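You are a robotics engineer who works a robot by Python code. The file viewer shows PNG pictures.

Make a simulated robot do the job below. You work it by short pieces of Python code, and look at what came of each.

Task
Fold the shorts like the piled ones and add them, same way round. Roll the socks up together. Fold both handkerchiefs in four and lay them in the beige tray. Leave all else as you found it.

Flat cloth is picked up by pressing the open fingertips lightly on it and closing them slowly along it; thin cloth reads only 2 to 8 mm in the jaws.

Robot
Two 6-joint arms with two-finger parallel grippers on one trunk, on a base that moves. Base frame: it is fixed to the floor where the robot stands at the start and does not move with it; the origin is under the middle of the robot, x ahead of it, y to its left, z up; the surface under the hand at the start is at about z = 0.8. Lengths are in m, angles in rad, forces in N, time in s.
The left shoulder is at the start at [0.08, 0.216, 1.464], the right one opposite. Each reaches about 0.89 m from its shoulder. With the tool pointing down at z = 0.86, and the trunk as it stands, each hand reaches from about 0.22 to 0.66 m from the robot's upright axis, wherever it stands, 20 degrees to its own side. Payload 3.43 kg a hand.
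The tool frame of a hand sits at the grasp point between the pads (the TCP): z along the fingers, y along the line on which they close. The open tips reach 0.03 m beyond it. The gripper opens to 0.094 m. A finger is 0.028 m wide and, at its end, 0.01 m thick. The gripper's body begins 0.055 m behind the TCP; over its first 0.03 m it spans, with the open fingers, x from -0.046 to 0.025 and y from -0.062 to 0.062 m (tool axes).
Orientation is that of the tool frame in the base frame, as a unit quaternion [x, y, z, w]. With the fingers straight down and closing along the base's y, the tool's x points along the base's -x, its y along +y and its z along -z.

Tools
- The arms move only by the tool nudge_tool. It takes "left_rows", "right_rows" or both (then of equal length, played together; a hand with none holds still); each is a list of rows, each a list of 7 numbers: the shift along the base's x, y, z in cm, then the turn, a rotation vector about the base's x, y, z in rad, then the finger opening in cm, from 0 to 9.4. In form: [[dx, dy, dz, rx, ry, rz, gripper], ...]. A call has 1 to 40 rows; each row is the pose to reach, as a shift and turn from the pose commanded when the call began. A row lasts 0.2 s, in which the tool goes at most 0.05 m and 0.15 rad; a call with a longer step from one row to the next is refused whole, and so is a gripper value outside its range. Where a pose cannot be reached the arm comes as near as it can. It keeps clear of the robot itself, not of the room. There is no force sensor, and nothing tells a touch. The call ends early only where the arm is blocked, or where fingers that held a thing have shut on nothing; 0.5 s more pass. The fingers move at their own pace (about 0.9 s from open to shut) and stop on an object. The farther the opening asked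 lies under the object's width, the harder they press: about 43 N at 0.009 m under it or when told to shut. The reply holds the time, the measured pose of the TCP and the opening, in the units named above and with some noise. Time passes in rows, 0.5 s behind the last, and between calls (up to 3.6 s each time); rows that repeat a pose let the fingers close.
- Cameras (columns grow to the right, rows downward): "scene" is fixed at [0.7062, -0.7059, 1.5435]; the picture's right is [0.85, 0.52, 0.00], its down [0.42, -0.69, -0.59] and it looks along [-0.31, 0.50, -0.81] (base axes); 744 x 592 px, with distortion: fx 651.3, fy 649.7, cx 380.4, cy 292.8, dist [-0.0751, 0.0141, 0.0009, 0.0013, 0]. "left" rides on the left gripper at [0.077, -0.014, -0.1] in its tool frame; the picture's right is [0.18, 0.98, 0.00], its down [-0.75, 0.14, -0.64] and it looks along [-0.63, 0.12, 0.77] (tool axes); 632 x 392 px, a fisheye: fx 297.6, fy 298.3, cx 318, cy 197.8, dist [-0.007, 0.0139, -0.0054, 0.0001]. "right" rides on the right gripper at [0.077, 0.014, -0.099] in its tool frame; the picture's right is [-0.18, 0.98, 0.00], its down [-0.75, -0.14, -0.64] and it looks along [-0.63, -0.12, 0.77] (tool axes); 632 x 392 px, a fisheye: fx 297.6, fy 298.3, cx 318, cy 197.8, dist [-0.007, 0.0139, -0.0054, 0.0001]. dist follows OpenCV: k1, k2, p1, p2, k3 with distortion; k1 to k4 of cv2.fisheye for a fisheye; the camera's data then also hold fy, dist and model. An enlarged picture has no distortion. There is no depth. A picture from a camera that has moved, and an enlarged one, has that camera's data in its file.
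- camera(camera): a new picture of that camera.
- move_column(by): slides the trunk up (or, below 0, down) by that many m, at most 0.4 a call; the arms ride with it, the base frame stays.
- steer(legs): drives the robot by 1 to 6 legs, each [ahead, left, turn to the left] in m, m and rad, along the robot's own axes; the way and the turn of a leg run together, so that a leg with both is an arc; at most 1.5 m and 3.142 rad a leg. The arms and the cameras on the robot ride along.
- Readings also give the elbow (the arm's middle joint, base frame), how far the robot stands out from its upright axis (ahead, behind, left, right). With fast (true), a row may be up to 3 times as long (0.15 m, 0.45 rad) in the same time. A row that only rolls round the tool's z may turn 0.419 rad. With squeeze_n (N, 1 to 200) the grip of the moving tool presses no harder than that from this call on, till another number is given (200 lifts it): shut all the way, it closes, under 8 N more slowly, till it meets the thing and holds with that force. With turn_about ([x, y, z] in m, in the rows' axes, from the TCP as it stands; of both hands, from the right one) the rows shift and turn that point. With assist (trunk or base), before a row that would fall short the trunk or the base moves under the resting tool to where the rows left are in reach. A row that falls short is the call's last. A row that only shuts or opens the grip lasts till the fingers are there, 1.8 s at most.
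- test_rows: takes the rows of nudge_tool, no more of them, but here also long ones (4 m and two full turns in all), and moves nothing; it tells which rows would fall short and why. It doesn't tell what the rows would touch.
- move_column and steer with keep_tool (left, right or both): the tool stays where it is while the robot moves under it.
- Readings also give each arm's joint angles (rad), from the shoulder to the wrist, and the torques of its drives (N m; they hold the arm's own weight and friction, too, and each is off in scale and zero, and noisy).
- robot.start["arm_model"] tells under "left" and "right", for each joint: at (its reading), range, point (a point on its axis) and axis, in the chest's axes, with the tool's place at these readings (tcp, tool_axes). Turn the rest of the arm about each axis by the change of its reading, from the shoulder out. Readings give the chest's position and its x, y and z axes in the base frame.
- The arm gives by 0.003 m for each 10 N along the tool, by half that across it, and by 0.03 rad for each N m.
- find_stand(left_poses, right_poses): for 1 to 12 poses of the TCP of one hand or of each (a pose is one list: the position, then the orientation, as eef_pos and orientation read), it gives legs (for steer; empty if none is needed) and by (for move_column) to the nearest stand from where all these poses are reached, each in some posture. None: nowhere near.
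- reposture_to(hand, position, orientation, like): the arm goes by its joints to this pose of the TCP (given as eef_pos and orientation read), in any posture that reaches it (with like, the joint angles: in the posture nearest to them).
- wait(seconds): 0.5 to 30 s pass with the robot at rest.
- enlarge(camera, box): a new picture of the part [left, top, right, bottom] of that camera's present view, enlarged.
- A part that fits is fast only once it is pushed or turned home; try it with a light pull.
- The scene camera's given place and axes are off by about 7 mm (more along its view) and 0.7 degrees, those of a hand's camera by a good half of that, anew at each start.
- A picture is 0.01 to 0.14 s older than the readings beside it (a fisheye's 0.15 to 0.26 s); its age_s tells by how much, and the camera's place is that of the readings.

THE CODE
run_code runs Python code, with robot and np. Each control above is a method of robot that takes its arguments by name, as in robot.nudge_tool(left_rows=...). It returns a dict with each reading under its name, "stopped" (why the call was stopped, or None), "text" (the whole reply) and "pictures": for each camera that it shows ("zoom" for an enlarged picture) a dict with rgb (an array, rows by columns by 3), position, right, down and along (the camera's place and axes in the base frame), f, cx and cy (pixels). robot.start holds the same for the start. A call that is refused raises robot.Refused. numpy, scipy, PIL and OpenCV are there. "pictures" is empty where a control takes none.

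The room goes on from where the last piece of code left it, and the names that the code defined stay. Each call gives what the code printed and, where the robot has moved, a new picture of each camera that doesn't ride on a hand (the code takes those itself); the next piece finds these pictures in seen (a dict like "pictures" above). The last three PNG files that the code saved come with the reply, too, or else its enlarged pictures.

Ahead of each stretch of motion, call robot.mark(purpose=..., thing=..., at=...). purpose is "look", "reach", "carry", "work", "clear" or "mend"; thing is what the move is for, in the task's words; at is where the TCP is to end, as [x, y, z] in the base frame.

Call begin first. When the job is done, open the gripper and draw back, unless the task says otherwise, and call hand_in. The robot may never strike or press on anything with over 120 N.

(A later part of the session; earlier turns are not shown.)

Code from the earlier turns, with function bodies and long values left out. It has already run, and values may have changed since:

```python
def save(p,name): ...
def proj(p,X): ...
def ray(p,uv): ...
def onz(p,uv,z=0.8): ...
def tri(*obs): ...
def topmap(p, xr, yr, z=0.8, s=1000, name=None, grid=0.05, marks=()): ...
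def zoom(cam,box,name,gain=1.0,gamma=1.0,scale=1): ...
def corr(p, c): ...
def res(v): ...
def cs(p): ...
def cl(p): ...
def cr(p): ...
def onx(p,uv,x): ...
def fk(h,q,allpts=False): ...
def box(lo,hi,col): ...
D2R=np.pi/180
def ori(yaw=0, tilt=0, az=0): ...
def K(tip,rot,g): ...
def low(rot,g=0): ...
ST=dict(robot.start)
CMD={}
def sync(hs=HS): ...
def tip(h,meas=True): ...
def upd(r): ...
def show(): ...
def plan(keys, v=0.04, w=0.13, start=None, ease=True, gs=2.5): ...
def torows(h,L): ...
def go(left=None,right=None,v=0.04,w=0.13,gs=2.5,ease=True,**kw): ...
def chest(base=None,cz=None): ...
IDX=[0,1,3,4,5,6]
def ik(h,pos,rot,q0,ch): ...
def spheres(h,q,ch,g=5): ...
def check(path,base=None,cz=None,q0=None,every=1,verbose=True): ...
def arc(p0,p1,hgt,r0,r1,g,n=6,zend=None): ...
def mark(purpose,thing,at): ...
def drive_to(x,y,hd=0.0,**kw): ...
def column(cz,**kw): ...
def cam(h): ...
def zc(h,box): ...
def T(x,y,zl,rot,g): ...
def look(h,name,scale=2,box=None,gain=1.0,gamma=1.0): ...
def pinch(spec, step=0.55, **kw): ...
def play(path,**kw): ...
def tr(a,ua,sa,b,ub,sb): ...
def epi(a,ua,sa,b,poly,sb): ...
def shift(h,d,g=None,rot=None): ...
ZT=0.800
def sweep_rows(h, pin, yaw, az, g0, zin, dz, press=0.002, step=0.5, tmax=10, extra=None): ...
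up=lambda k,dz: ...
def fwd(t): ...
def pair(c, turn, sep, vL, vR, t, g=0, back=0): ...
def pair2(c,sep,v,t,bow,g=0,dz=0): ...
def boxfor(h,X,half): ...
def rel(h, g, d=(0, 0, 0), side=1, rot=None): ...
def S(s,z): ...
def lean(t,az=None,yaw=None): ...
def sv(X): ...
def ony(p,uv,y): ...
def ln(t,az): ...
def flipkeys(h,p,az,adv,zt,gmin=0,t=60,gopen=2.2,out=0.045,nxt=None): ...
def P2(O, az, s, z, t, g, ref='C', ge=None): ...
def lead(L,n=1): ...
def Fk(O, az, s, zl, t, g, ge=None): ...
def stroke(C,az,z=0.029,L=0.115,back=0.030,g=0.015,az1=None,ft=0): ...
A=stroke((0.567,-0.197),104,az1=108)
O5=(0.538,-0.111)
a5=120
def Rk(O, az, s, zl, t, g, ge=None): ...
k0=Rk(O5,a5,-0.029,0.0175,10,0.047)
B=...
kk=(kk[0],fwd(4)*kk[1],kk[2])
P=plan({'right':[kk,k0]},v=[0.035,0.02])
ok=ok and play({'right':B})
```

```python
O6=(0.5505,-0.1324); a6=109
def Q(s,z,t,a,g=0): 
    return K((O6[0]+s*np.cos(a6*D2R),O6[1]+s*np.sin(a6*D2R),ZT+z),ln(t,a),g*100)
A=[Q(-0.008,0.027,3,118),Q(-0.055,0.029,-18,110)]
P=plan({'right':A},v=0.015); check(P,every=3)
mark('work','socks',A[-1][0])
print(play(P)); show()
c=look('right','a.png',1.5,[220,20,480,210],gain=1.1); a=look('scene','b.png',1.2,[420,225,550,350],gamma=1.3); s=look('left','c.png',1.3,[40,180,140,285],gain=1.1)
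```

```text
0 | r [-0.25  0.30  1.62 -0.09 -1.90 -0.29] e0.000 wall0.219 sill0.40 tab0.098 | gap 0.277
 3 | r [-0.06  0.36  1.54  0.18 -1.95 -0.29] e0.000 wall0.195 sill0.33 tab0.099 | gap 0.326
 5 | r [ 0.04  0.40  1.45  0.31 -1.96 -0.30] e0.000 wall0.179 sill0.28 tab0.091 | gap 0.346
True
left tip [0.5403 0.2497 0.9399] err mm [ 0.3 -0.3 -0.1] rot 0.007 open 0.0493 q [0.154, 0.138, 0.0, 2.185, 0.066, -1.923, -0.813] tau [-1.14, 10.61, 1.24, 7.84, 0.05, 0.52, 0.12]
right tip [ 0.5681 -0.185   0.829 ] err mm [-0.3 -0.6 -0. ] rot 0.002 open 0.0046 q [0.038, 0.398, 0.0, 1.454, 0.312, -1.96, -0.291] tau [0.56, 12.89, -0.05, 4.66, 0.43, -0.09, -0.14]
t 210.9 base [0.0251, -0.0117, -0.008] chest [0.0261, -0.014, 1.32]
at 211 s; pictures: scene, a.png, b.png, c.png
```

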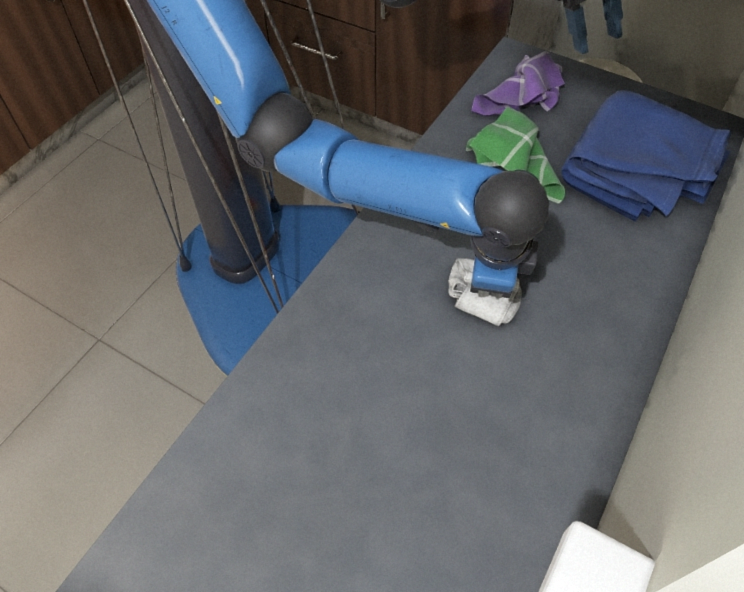

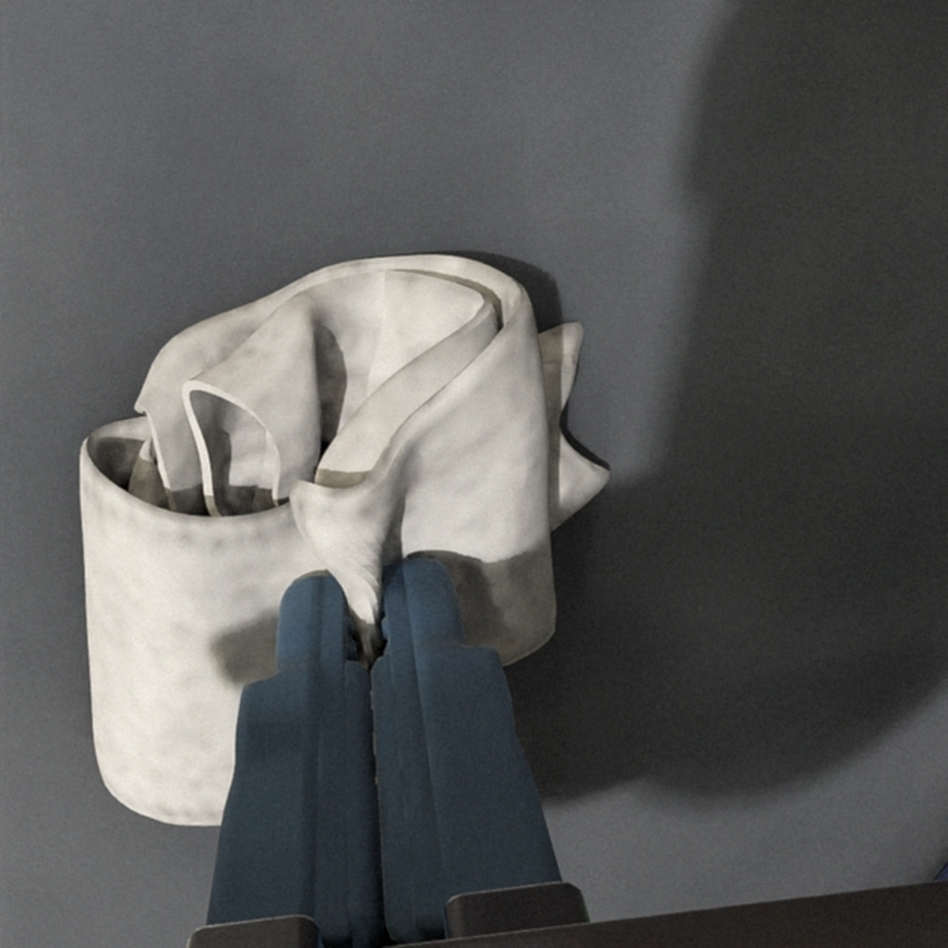

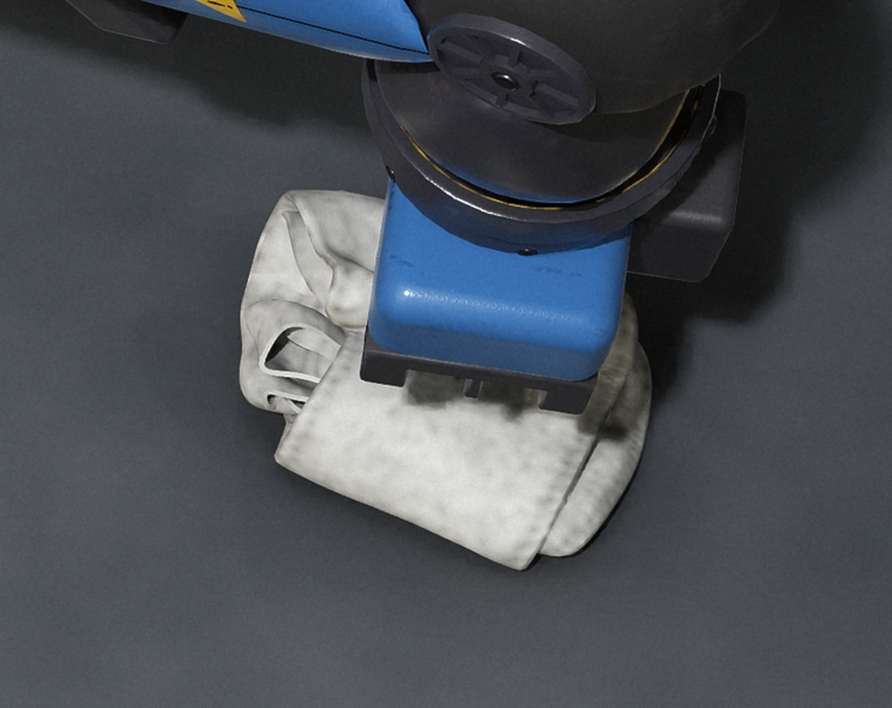

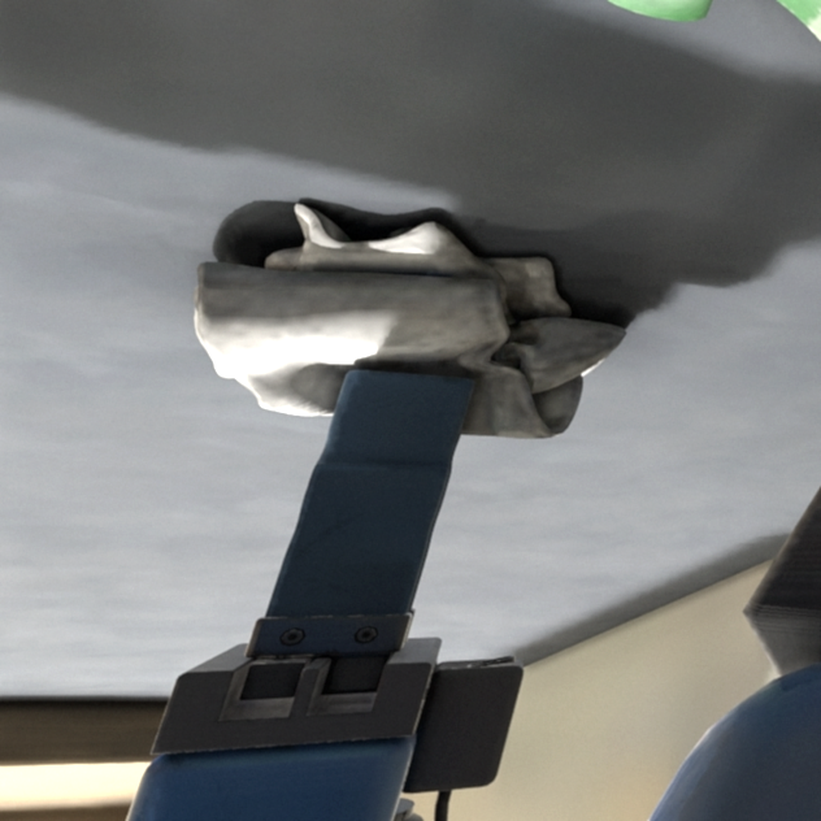

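```python
A=[Q(-0.118,0.027,-8,104)]
e=A[0][0]+0.03*A[0][1].apply([0,0,1])
A+=[K(e+[0,0,0.002],A[0][1],2.2),K(e+[-0.004,0.015,0.04],fwd(5)*ln(0,104),3.0),K((0.548,-0.14,0.868),fwd(6)*ln(6,106),4.6)]
P=plan({'right':A},v=[0.022,0.02,0.03,0.04],gs=1.0); check(P,every=3)
mark('mend','socks',A[-1][0])
print(play(P)); show()
c=look('right','a.png',2,gain=1.0); a=look('scene','b.png',1.2,[410,235,550,375],gamma=1.3); topmap(cam('right'),(0.48,0.65),(-0.29,-0.08),0.804,5000,'c.png',0.01);
```

```text
0 | r [ 0.06  0.41  1.44  0.28 -1.95 -0.31] e0.000 wall0.176 sill0.27 tab0.092 | gap 0.351
 3 | r [ 0.09  0.42  1.44  0.14 -1.91 -0.30] e0.000 wall0.171 sill0.26 tab0.099 | gap 0.356
 6 | r [-0.01  0.35  1.68 -0.00 -1.94 -0.25] e0.000 wall0.189 sill0.29 tab0.144 | gap 0.334
 9 | r [-0.27  0.27  1.80 -0.14 -1.96 -0.07] e0.000 wall0.231 sill0.40 tab0.140 | gap 0.267
True
left tip [0.5404 0.2496 0.9399] err mm [ 0.4 -0.4 -0.1] rot 0.007 open 0.0493 q [0.154, 0.138, 0.0, 2.185, 0.066, -1.923, -0.813] tau [-1.02, 10.31, 1.1, 7.69, 0.07, 0.5, 0.12]
right tip [ 0.5474 -0.1397  0.8689] err mm [-0.6  0.3  0.9] rot 0.004 open 0.0465 q [-0.276, 0.265, 0.0, 1.808, -0.138, -1.967, -0.066] tau [0.04, 11.55, -0.3, 4.56, -0.15, 0.25, -0.18]
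t 214.1 base [0.0251, -0.0117, -0.008] chest [0.0262, -0.0141, 1.32]
at 214 s; pictures: scene, a.png, b.png, c.png
```

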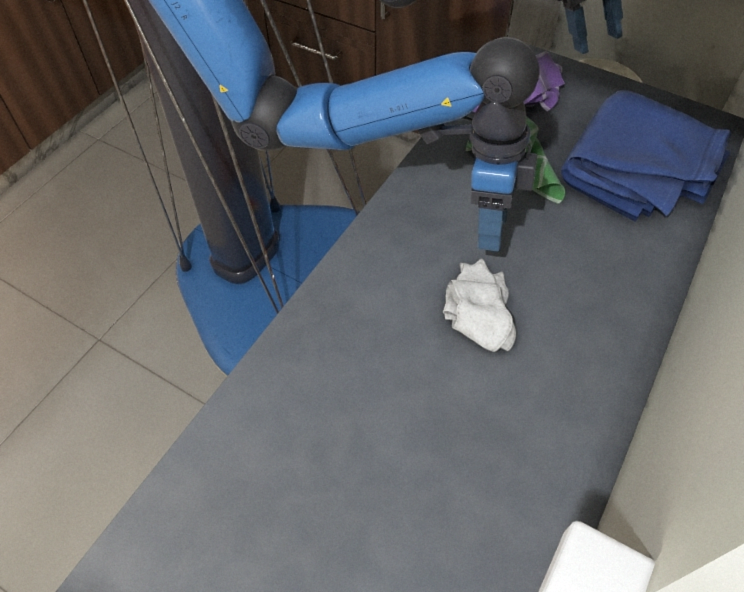

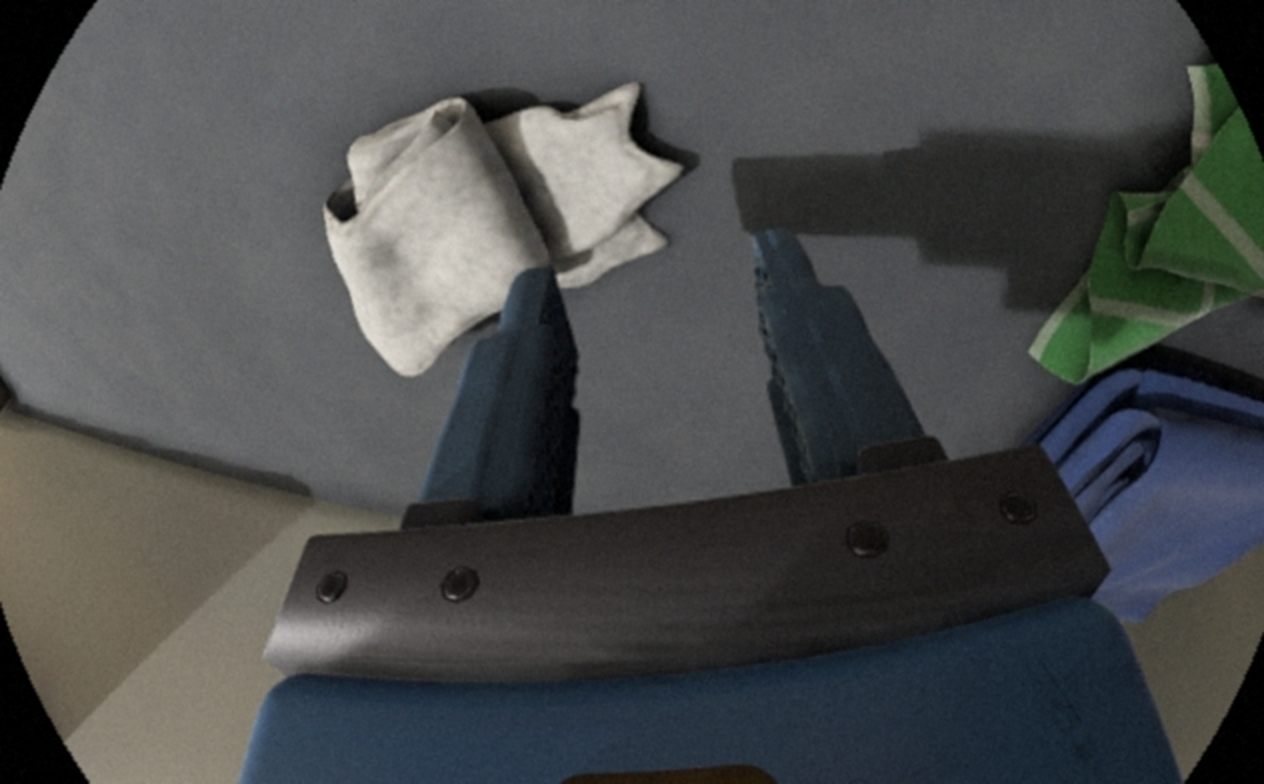

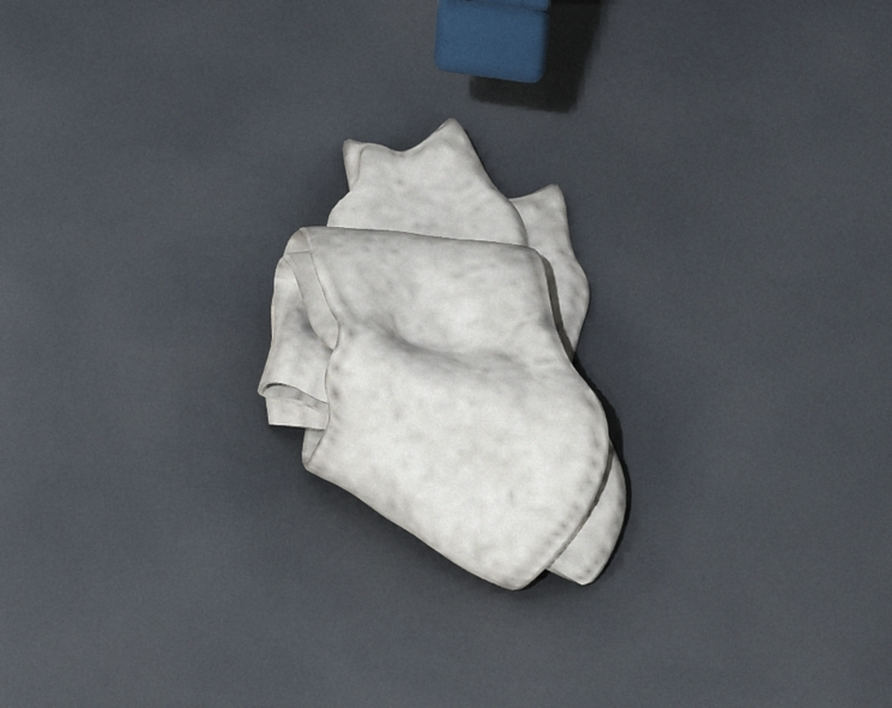

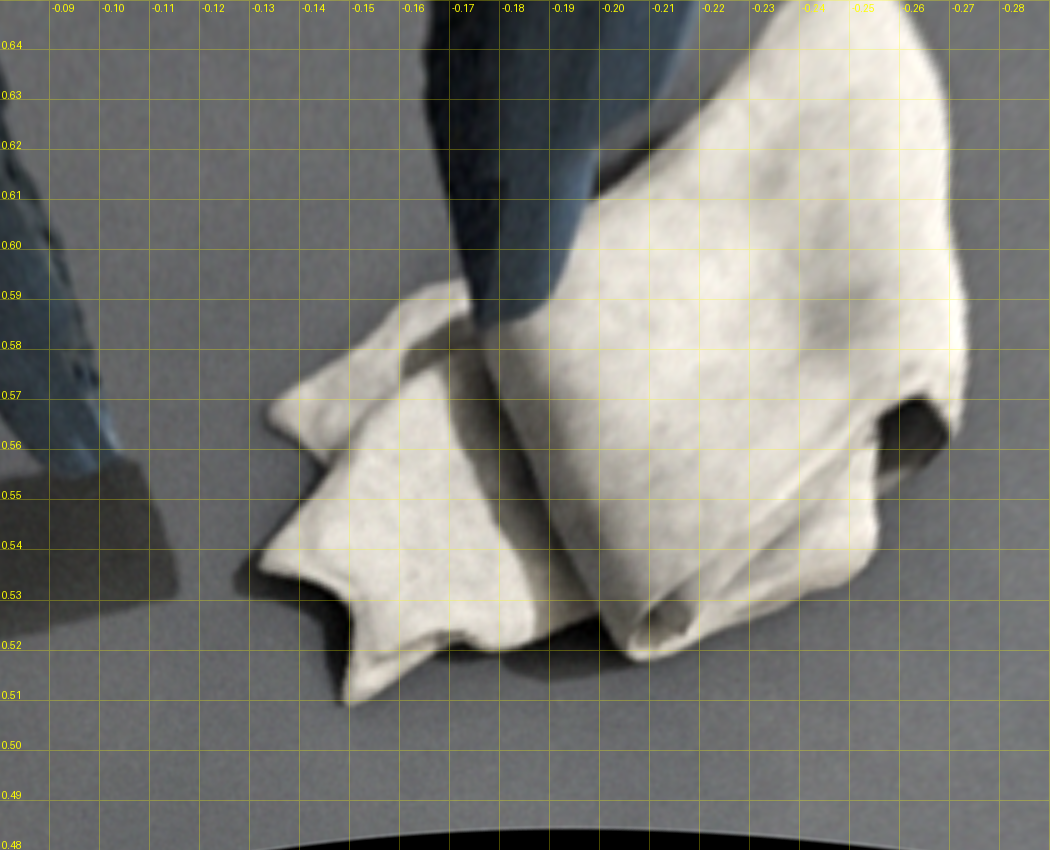

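```python
def one(h,k,base=None,cz=None,q0=None):
    ch=chest(base,cz); q,e=ik(h,k[0],k[1],np.array(q0 if q0 is not None else ST[h+'_joint angles']),ch); return q,e
def rep(h,k,label='',**kw):
    q,e=one(h,k,**kw); print(label,np.array2string(q[IDX],precision=2,floatmode='fixed',sign=' '),'e%.3f'%e)
for t in(-40,-50,-60,-70):
    for ft in(0,15,25):
        rep('right',K((0.56,-0.17,1.10),fwd(ft)*ln(t,90),0),'lift t%d f%d'%(t,ft))
for (x,y,a) in[(0.52,-0.39,68),(0.53,-0.35,68),(0.55,-0.30,70),(0.565,-0.25,95),(0.54,-0.19,122),(0.51,-0.14,122)]:
    for t,z in[(-40,0.815),(-30,0.835),(0,0.85),(50,0.83)]:
        rep('right',K((x,y,z),ln(t,a),0),'%.2f %.2f t%d'%(x,y,t))
```

```text
lift t-40 f0 [ 0.23  0.48  1.95  1.07 -2.01  0.55] e0.068
lift t-40 f15 [ 0.24  0.44  2.07  0.99 -2.01  0.38] e0.039
lift t-40 f25 [ 0.24  0.41  2.15  0.95 -2.01  0.28] e0.018
lift t-50 f0 [ 0.27  0.48  1.88  1.22 -2.01  0.58] e0.047
lift t-50 f15 [ 0.28  0.45  1.99  1.16 -2.01  0.39] e0.022
lift t-50 f25 [ 0.29  0.43  2.05  1.13 -2.01  0.27] e0.004
lift t-60 f0 [ 0.31  0.49  1.81  1.35 -2.01  0.58] e0.027
lift t-60 f15 [ 0.32  0.46  1.89  1.31 -2.01  0.37] e0.007
lift t-60 f25 [ 0.34  0.43  1.94  1.29 -1.97  0.22] e0.000
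lift t-70 f0 [ 0.34  0.49  1.72  1.47 -2.01  0.55] e0.008
lift t-70 f15 [ 0.35  0.46  1.78  1.45 -1.98  0.32] e0.000
lift t-70 f25 [ 0.36  0.42  1.82  1.45 -1.93  0.15] e0.000
0.52 -0.39 t-40 [ 0.69  0.32  1.38  0.70 -1.88 -0.15] e0.000
0.52 -0.39 t-30 [ 0.62  0.31  1.54  0.55 -1.93 -0.07] e0.000
0.52 -0.39 t0 [ 0.36  0.30  1.70 -0.00 -2.00  0.01] e0.000
0.52 -0.39 t50 [-0.02  0.37  1.27 -0.85 -1.92  0.21] e0.000
0.53 -0.35 t-40 [ 0.61  0.28  1.45  0.71 -1.84 -0.08] e0.000
0.53 -0.35 t-30 [ 0.53  0.27  1.60  0.55 -1.91  0.02] e0.000
0.53 -0.35 t0 [ 0.27  0.29  1.71 -0.00 -2.01  0.11] e0.000
0.53 -0.35 t50 [-0.10  0.41  1.21 -0.83 -1.96  0.28] e0.000
0.55 -0.30 t-40 [ 0.49  0.26  1.47  0.71 -1.79 -0.01] e0.000
0.55 -0.30 t-30 [ 0.41  0.27  1.60  0.55 -1.86  0.09] e0.000
0.55 -0.30 t0 [ 0.15  0.32  1.68 -0.00 -2.00  0.19] e0.000
0.55 -0.30 t50 [-0.20  0.48  1.10 -0.80 -1.98  0.36] e0.000
0.56 -0.25 t-40 [ 0.34  0.43  1.22  0.67 -1.91 -0.29] e0.000
0.56 -0.25 t-30 [ 0.28  0.40  1.41  0.53 -1.96 -0.21] e0.000
0.56 -0.25 t0 [ 0.04  0.34  1.64 -0.00 -1.98 -0.13] e0.000
0.56 -0.25 t50 [-0.35  0.33  1.33 -0.87 -1.82  0.09] e0.000
0.54 -0.19 t-40 [ 0.16  0.50  1.09  0.57 -2.01 -0.59] e0.010
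0.54 -0.19 t-30 [ 0.12  0.41  1.35  0.47 -2.01 -0.52] e0.019
0.54 -0.19 t0 [-0.09  0.28  1.74 -0.00 -2.01 -0.47] e0.001
0.54 -0.19 t50 [-0.52  0.10  1.65 -0.87 -1.64 -0.16] e0.000
0.51 -0.14 t-40 [ 0.07  0.37  1.30  0.63 -2.01 -0.45] e0.011
0.51 -0.14 t-30 [ 0.02  0.30  1.52  0.51 -2.01 -0.39] e0.019
0.51 -0.14 t0 [-0.22  0.21  1.82  0.00 -2.01 -0.35] e0.006
0.51 -0.14 t50 [-0.67  0.10  1.64 -0.89 -1.76 -0.07] e0.000
at 214 s; pictures: none, as the robot has not moved
```

```python
L=sweep_rows('right',(0.556,-0.172),20,290,5.0,0.8058,0.0055,tmax=9)
print(check({'right':[up(L[0],0.025),L[0],L[-1]]}) is None)
mark('mend','socks',L[0][0])
ok=go(right=[up(L[0],0.025),L[0]],v=[0.035,0.02])
c=look('right','a.png',1.2,[230,40,460,230])
ok=ok and play({'right':L[1:]}); show()
c=look('right','b.png',1.2,[250,50,420,190],gain=1.2)
```

```text
0 | r [-0.24  0.29  1.64 -0.10 -1.92 -0.16] e0.000 wall0.221 sill0.39 tab0.100 | gap 0.285
 1 | r [-0.24  0.27  1.59 -0.10 -1.84 -0.15] e0.000 wall0.221 sill0.40 tab0.075 | gap 0.284
 2 | r [-0.22  0.27  1.58 -0.16 -1.83 -0.18] e0.000 wall0.216 sill0.38 tab0.075 | gap 0.292
False
left tip [0.5402 0.2498 0.94  ] err mm [ 0.2 -0.2  0. ] rot 0.007 open 0.0493 q [0.154, 0.14, 0.0, 2.185, 0.066, -1.923, -0.813] tau [-1.17, 10.37, 1.19, 7.57, 0.05, 0.49, 0.08]
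right tip [ 0.5545 -0.1688  0.8043] err mm [-0.5  0.4  0.9] rot 0.003 open 0.0037 q [-0.222, 0.272, 0.0, 1.588, -0.157, -1.836, -0.178] tau [0.72, 11.64, -0.13, 4.34, -0.41, 0.36, -0.18]
t 217.4 base [0.0251, -0.0117, -0.008] chest [0.026, -0.0139, 1.32]
at 217 s; pictures: scene, a.png, b.png
```

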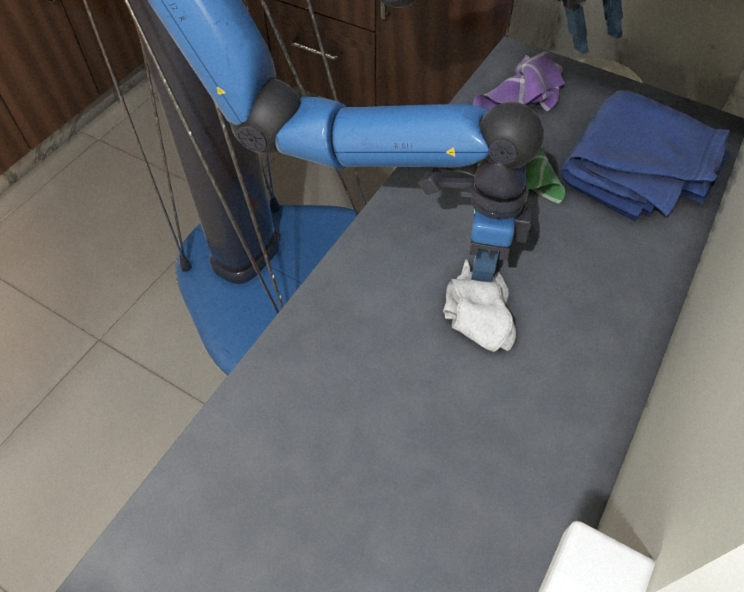

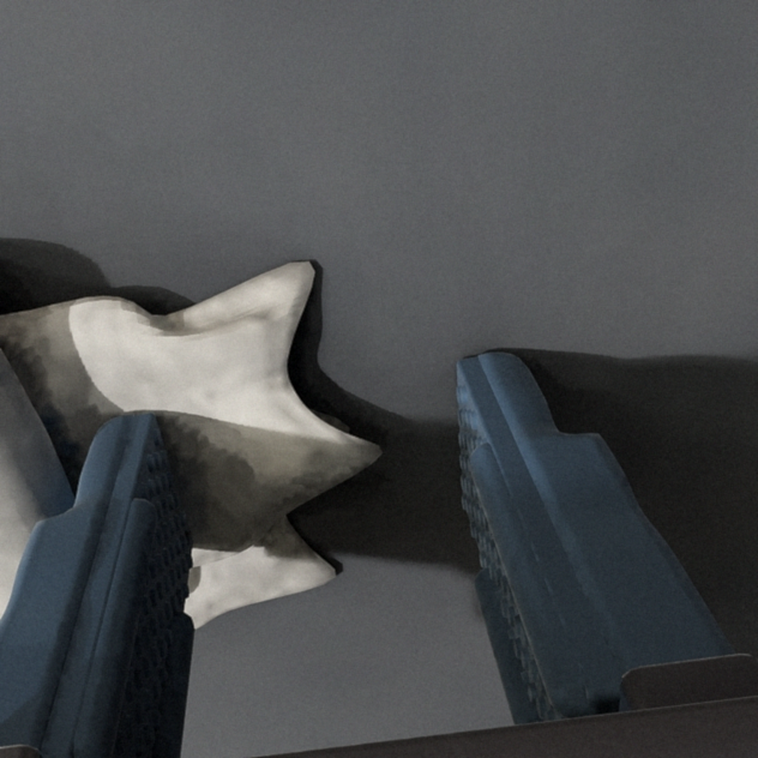

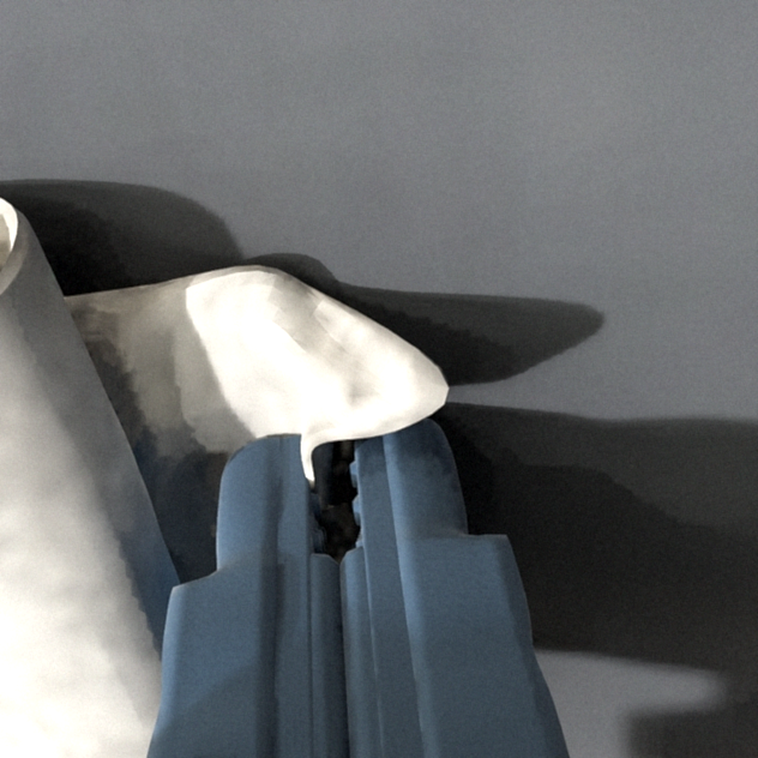

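```python
mark('mend','socks',CMD['right'][0]+[0,0,0.04])
column(1.36); show()
c=look('right','a.png',1.2,[230,20,430,200],gain=1.2); a=look('scene','b.png',1.2,[420,225,550,365],gamma=1.2); s=look('left','c.png',1.2,[40,170,170,300],gain=1.1)
```

```text
left tip [0.5406 0.2494 0.9797] err mm [0. 0. 0.] rot 0.000 open 0.0493 q [0.154, 0.138, 0.0, 2.185, 0.066, -1.923, -0.813] tau [-0.71, 10.84, 1.09, 7.61, 0.18, 0.44, 0.07]
right tip [ 0.5555 -0.1689  0.8434] err mm [0. 0. 0.] rot 0.000 open 0.0037 q [-0.222, 0.274, 0.0, 1.585, -0.159, -1.834, -0.178] tau [0.08, 11.67, -0.12, 4.95, -0.25, 0.0, -0.2]
t 218.5 base [0.0251, -0.0117, -0.008] chest [0.0266, -0.014, 1.36]
at 219 s; pictures: scene, a.png, b.png, c.png
```

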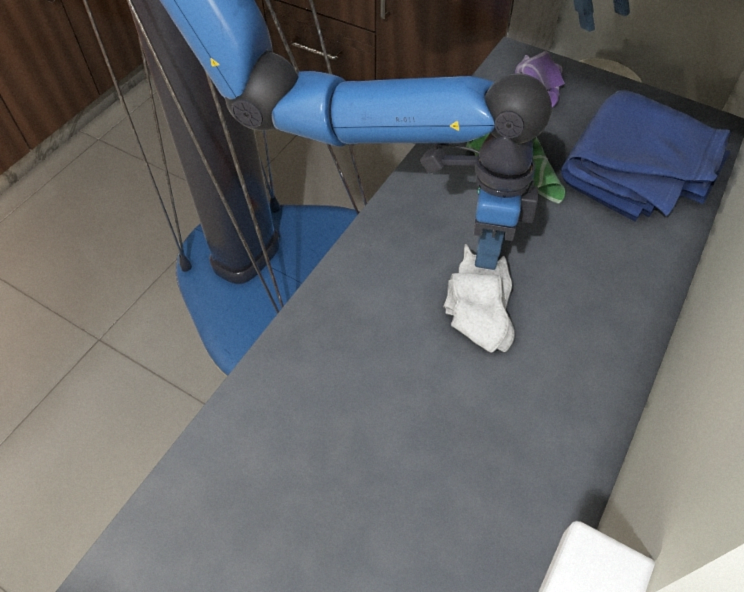

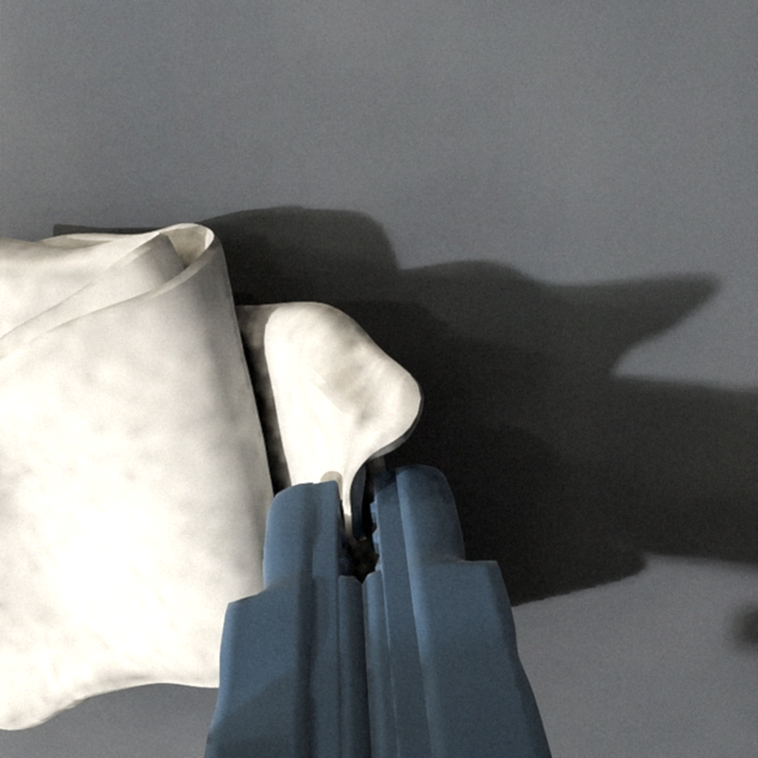

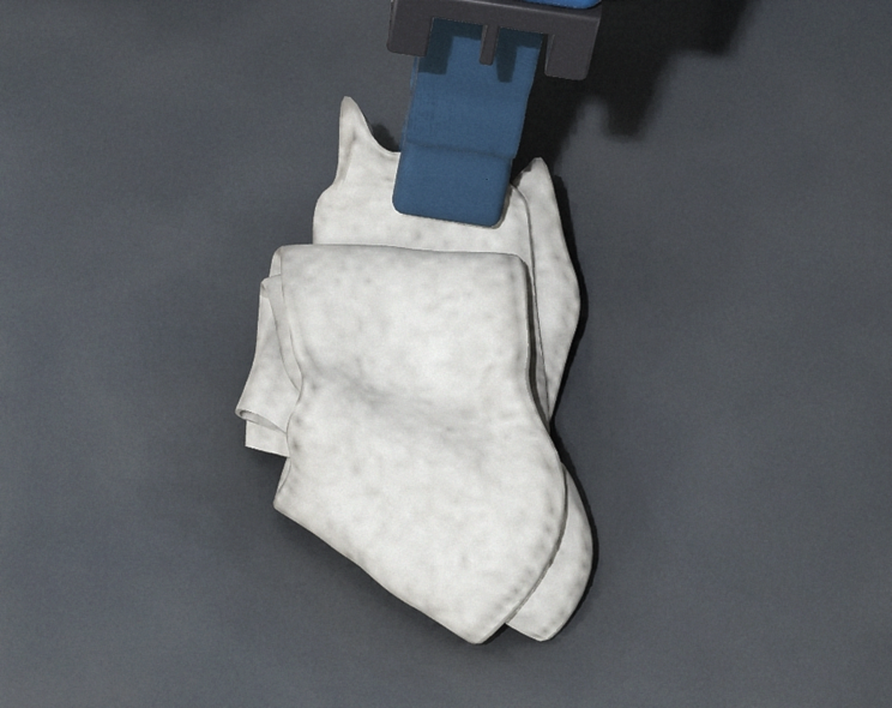

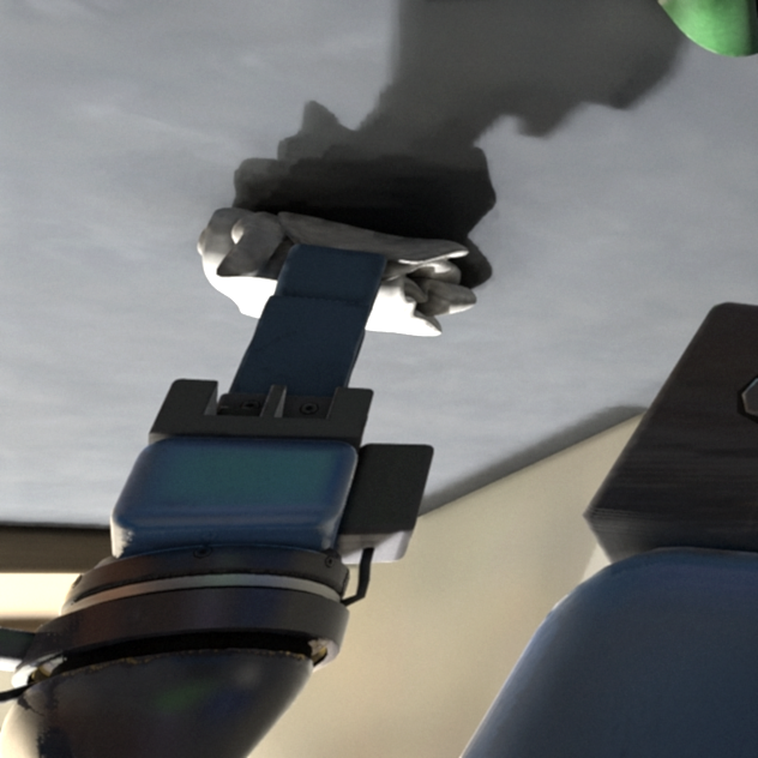

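```python
A=[K((0.56,-0.19,0.92),fwd(3)*ln(-15,102),0),K((0.555,-0.20,1.02),fwd(10)*ln(-42,93),0),K((0.535,-0.17,1.115),fwd(17)*ln(-58,86),0)]
P=plan({'right':A},v=0.035); check(P,every=3)
mark('mend','socks',A[-1][0])
print(play(P)); show()
a=look('scene','a.png',1.4,[420,80,620,330],gamma=1.2); s=look('left','b.png',2,gain=1.1); c=look('right','c.png',1.5)
```

```text
0 | r [-0.17  0.29  1.61 -0.09 -1.87 -0.19] e0.000 wall0.212 sill0.36 tab0.130 | gap 0.308
 3 | r [ 0.05  0.33  1.72  0.31 -2.01 -0.13] e0.010 wall0.204 sill0.30 tab0.182 | gap 0.342
 6 | r [ 0.25  0.33  1.82  0.78 -2.01  0.03] e0.022 wall0.217 sill0.26 tab0.189 | gap 0.370
 9 | r [ 0.34  0.34  1.97  1.19 -2.01  0.29] e0.005 wall0.246 sill0.28 tab0.218 | gap 0.371
10 | r [ 0.34  0.34  2.01  1.26 -2.00  0.35] e0.000 wall0.254 sill0.29 tab0.221 | gap 0.365
NOT RUN: right hand would fall short: row 4, 5, 6, 7, 8, 9, 10, 11 (row 4: joint 5 at its end (1 is at the shoulder); short by 0.021 m and 0.105 rad; another posture of the arm reaches the last pose; with assist the robot looks for a place from which the rows are in reach)
False
left tip [0.5406 0.2494 0.9797] err mm [0. 0. 0.] rot 0.000 open 0.0493 q [0.154, 0.138, 0.0, 2.185, 0.066, -1.923, -0.813] tau [-0.71, 10.84, 1.09, 7.61, 0.18, 0.44, 0.07]
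right tip [ 0.5555 -0.1689  0.8434] err mm [0. 0. 0.] rot 0.000 open 0.0037 q [-0.222, 0.274, 0.0, 1.585, -0.159, -1.834, -0.178] tau [0.08, 11.67, -0.12, 4.95, -0.25, 0.0, -0.2]
t 218.5 base [0.0251, -0.0117, -0.008] chest [0.0266, -0.014, 1.36]
at 219 s; pictures: scene, a.png, b.png, c.png
```

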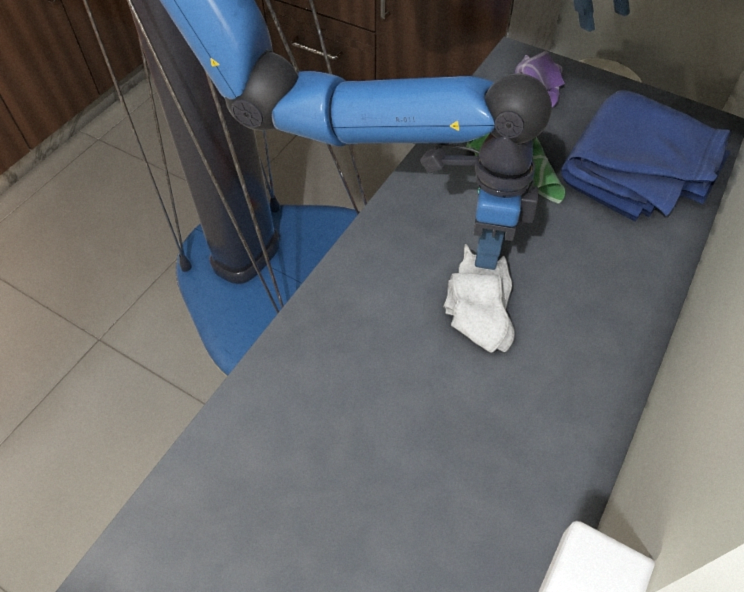

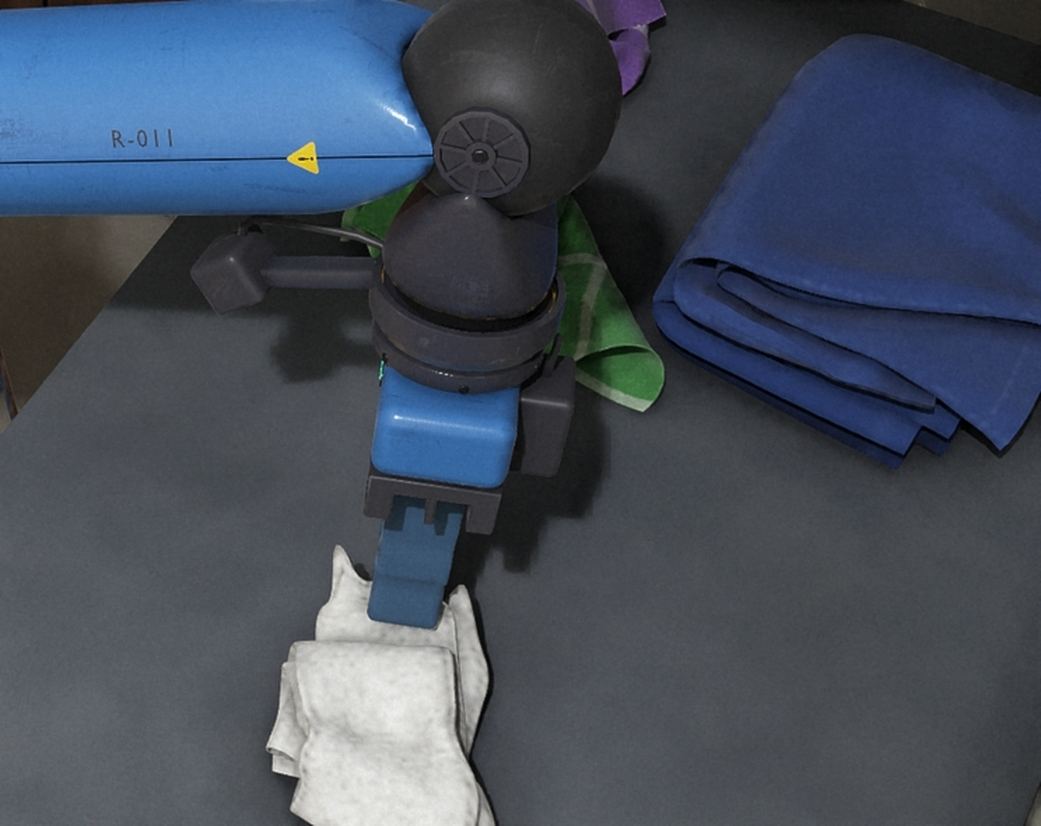

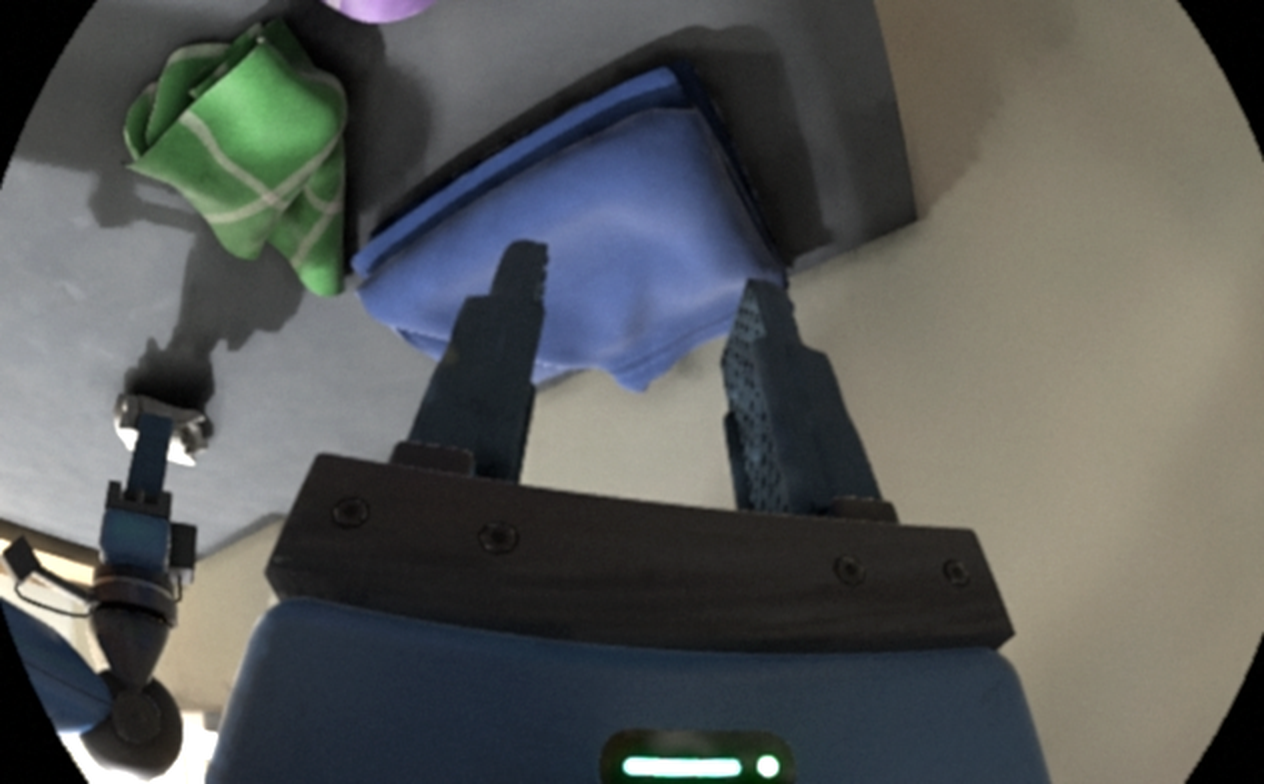

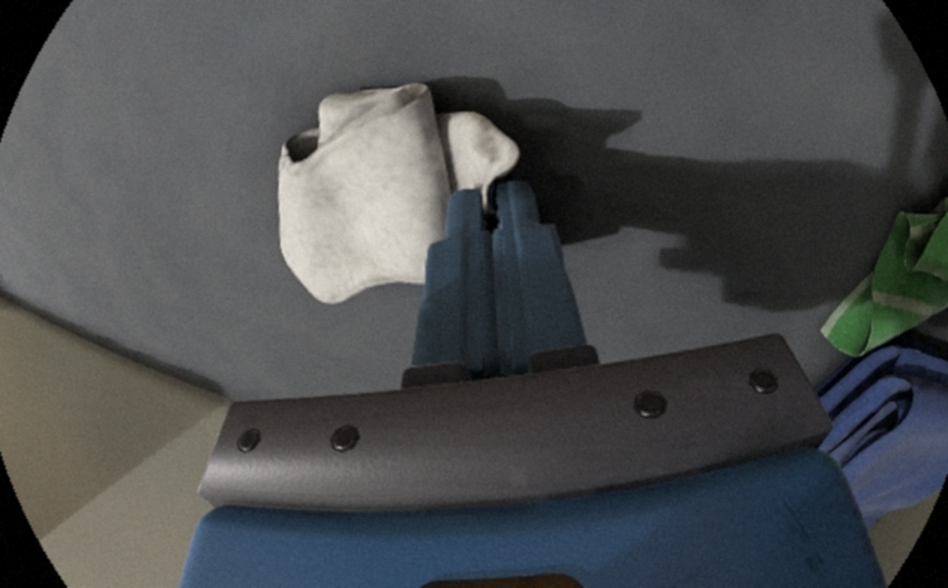

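```python
def need_tilt(h,k,q,ch,lim=1.965,fmax=60):
    tp=k[0]+0.03*k[1].apply([0,0,1])
    for f in np.arange(0,fmax,2.0):
        kk=K(tp,fwd(f)*k[1],k[2]); qq,e=ik(h,kk[0],kk[1],q,ch)
        if e<0.001 and abs(qq[5])<lim: return f,qq
    return 0,q
def autotilt(P,base=None,cz=None):
    ch=chest(base,cz); out={}
    for h,L in P.items():
        q=np.array(ST[h+'_joint angles']); F=[]
        for k in L:
            f,q=need_tilt(h,k,q,ch); F.append(f)
        F=np.array(F)
        for i in range(len(F)-2,-1,-1): F[i]=max(F[i],F[i+1]-4)
        for i in range(1,len(F)-1): F[i]=max(F[i],(F[i-1]+F[i+1])/2)
        print(h,'tilt',F.round(0))
        out[h]=[K(k[0]+0.03*k[1].apply([0,0,1]),fwd(f)*k[1],k[2]) for k,f in zip(L,F)]
    return out
A=[K((0.56,-0.19,0.91),fwd(8)*ln(-22,100),0),K((0.555,-0.20,1.01),fwd(19)*ln(-47,90),0),K((0.535,-0.17,1.115),fwd(21)*ln(-58,86),0)]
P=autotilt(plan({'right':A},v=0.035,w=0.11)); check(P,every=3)
mark('mend','socks',A[-1][0])
print(play(P)); show()
a=look('scene','a.png',1.4,[400,60,620,330],gamma=1.2); s=look('left','b.png',2,gain=1.1)
```

```text
right tilt [0. 0. 0. 0. 0. 0. 1. 2. 2. 2. 2. 2. 2. 0.]
 0 | r [-0.18  0.28  1.60 -0.10 -1.84 -0.19] e0.000 wall0.214 sill0.36 tab0.122 | gap 0.307
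 3 | r [ 0.00  0.29  1.69  0.22 -1.92 -0.18] e0.000 wall0.210 sill0.32 tab0.153 | gap 0.333
 6 | r [ 0.18  0.28  1.77  0.57 -1.95 -0.13] e0.000 wall0.219 sill0.28 tab0.181 | gap 0.355
 9 | r [ 0.33  0.27  1.86  0.93 -1.94 -0.06] e0.000 wall0.236 sill0.26 tab0.196 | gap 0.373
12 | r [ 0.36  0.30  2.01  1.21 -1.96  0.19] e0.000 wall0.255 sill0.29 tab0.212 | gap 0.371
13 | r [ 0.35  0.32  2.04  1.26 -1.96  0.28] e0.000 wall0.258 sill0.30 tab0.217 | gap 0.365
True
left tip [0.5404 0.2494 0.9801] err mm [-0.2 -0.   0.4] rot 0.002 open 0.0493 q [0.154, 0.14, 0.0, 2.185, 0.066, -1.925, -0.813] tau [-0.66, 10.67, 1.19, 7.49, 0.07, 0.48, 0.13]
right tip [ 0.5343 -0.1704  1.1152] err mm [-0.7 -0.4  0.2] rot 0.004 open 0.0037 q [0.347, 0.316, 0.0, 2.049, 1.251, -1.965, 0.293] tau [0.4, 10.4, -0.17, 3.29, 0.95, 1.16, -0.17]
t 221.9 base [0.0251, -0.0117, -0.008] chest [0.0262, -0.0142, 1.3601]
at 223 s; pictures: scene, a.png, b.png
```

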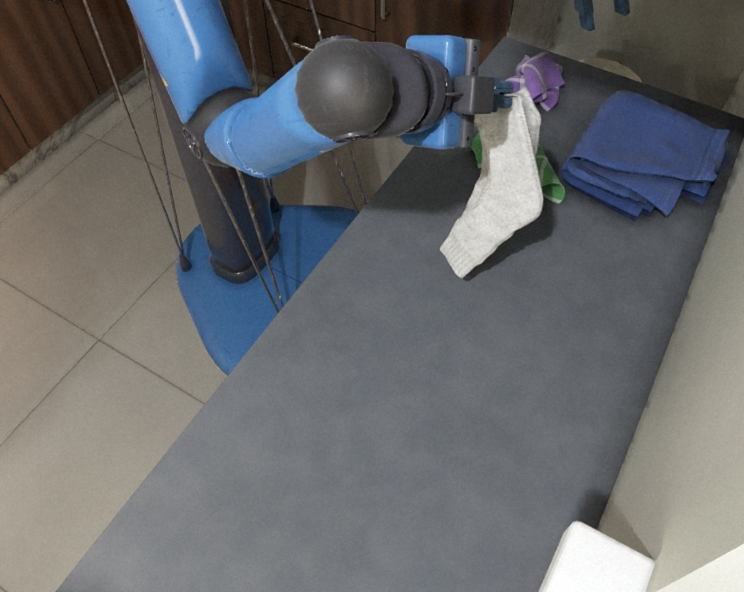

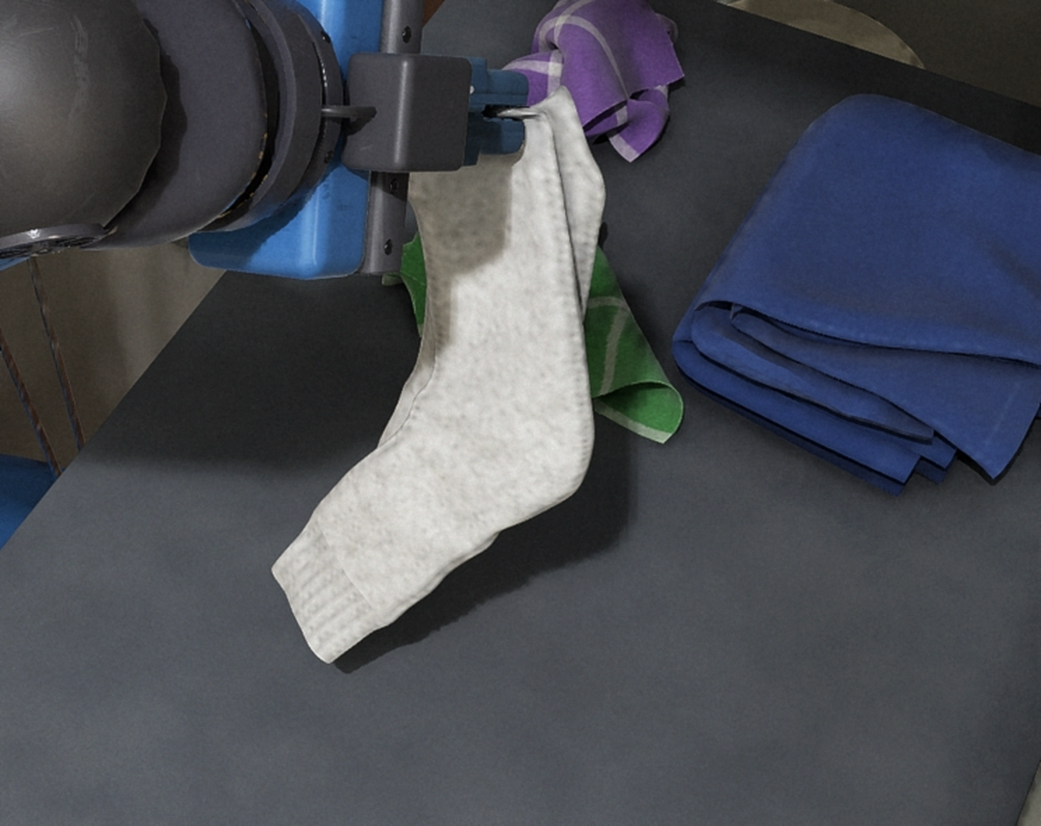

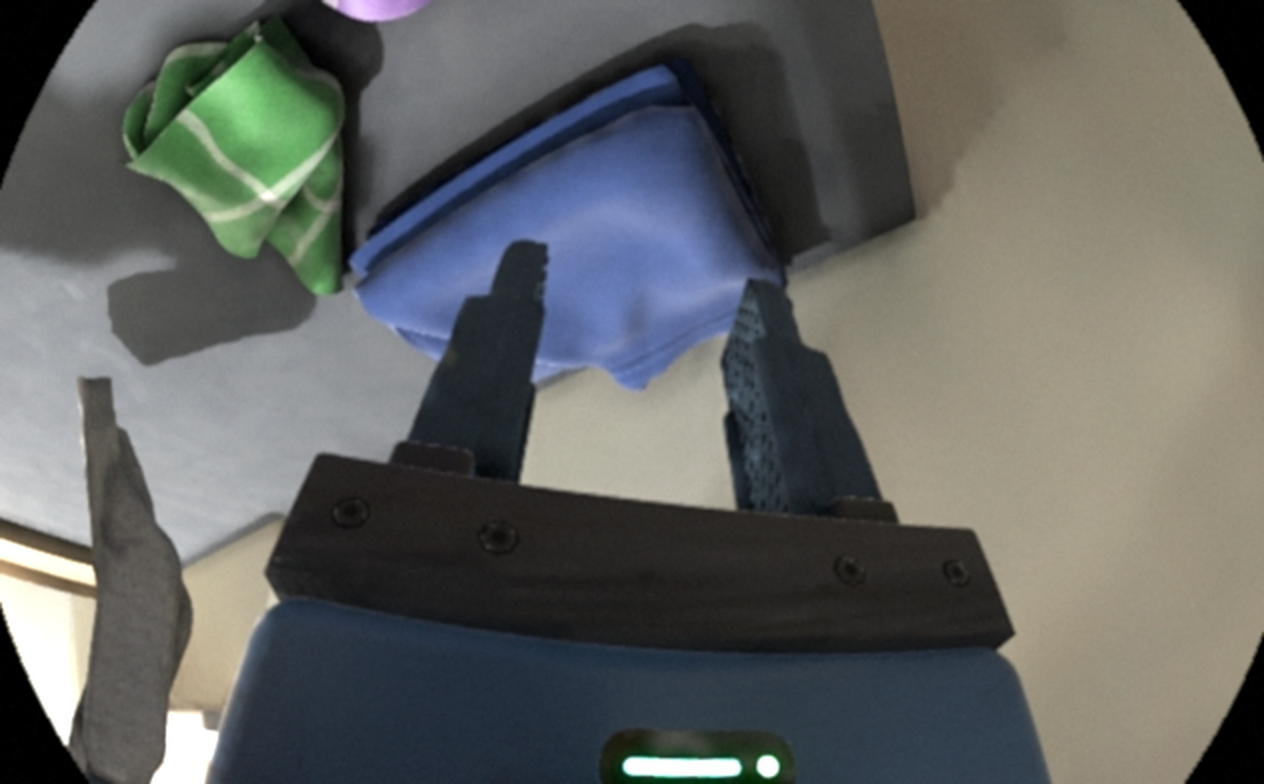

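```python
print(tr(a,(272,570),1.4,s,(80,378),2)); print(tr(a,(328,660),1.4,s,(110,378),2)); print(tr(a,(588,470),1.4,s,(190,610),2)); print(tr(a,(432,375),1.4,s,(93,600),2))
s=look('left','b.png',1.5,[10,170,150,392],gain=1.3)
```

```text
(array([ 0.4756, -0.1659,  0.8338]), np.float64(0.006))
(array([ 0.5101, -0.1837,  0.8111]), np.float64(0.0004))
(array([ 0.6026, -0.1684,  0.9807]), np.float64(0.0028))
(array([ 0.5265, -0.1641,  0.9902]), np.float64(0.0021))
at 227 s; pictures: b.png
```

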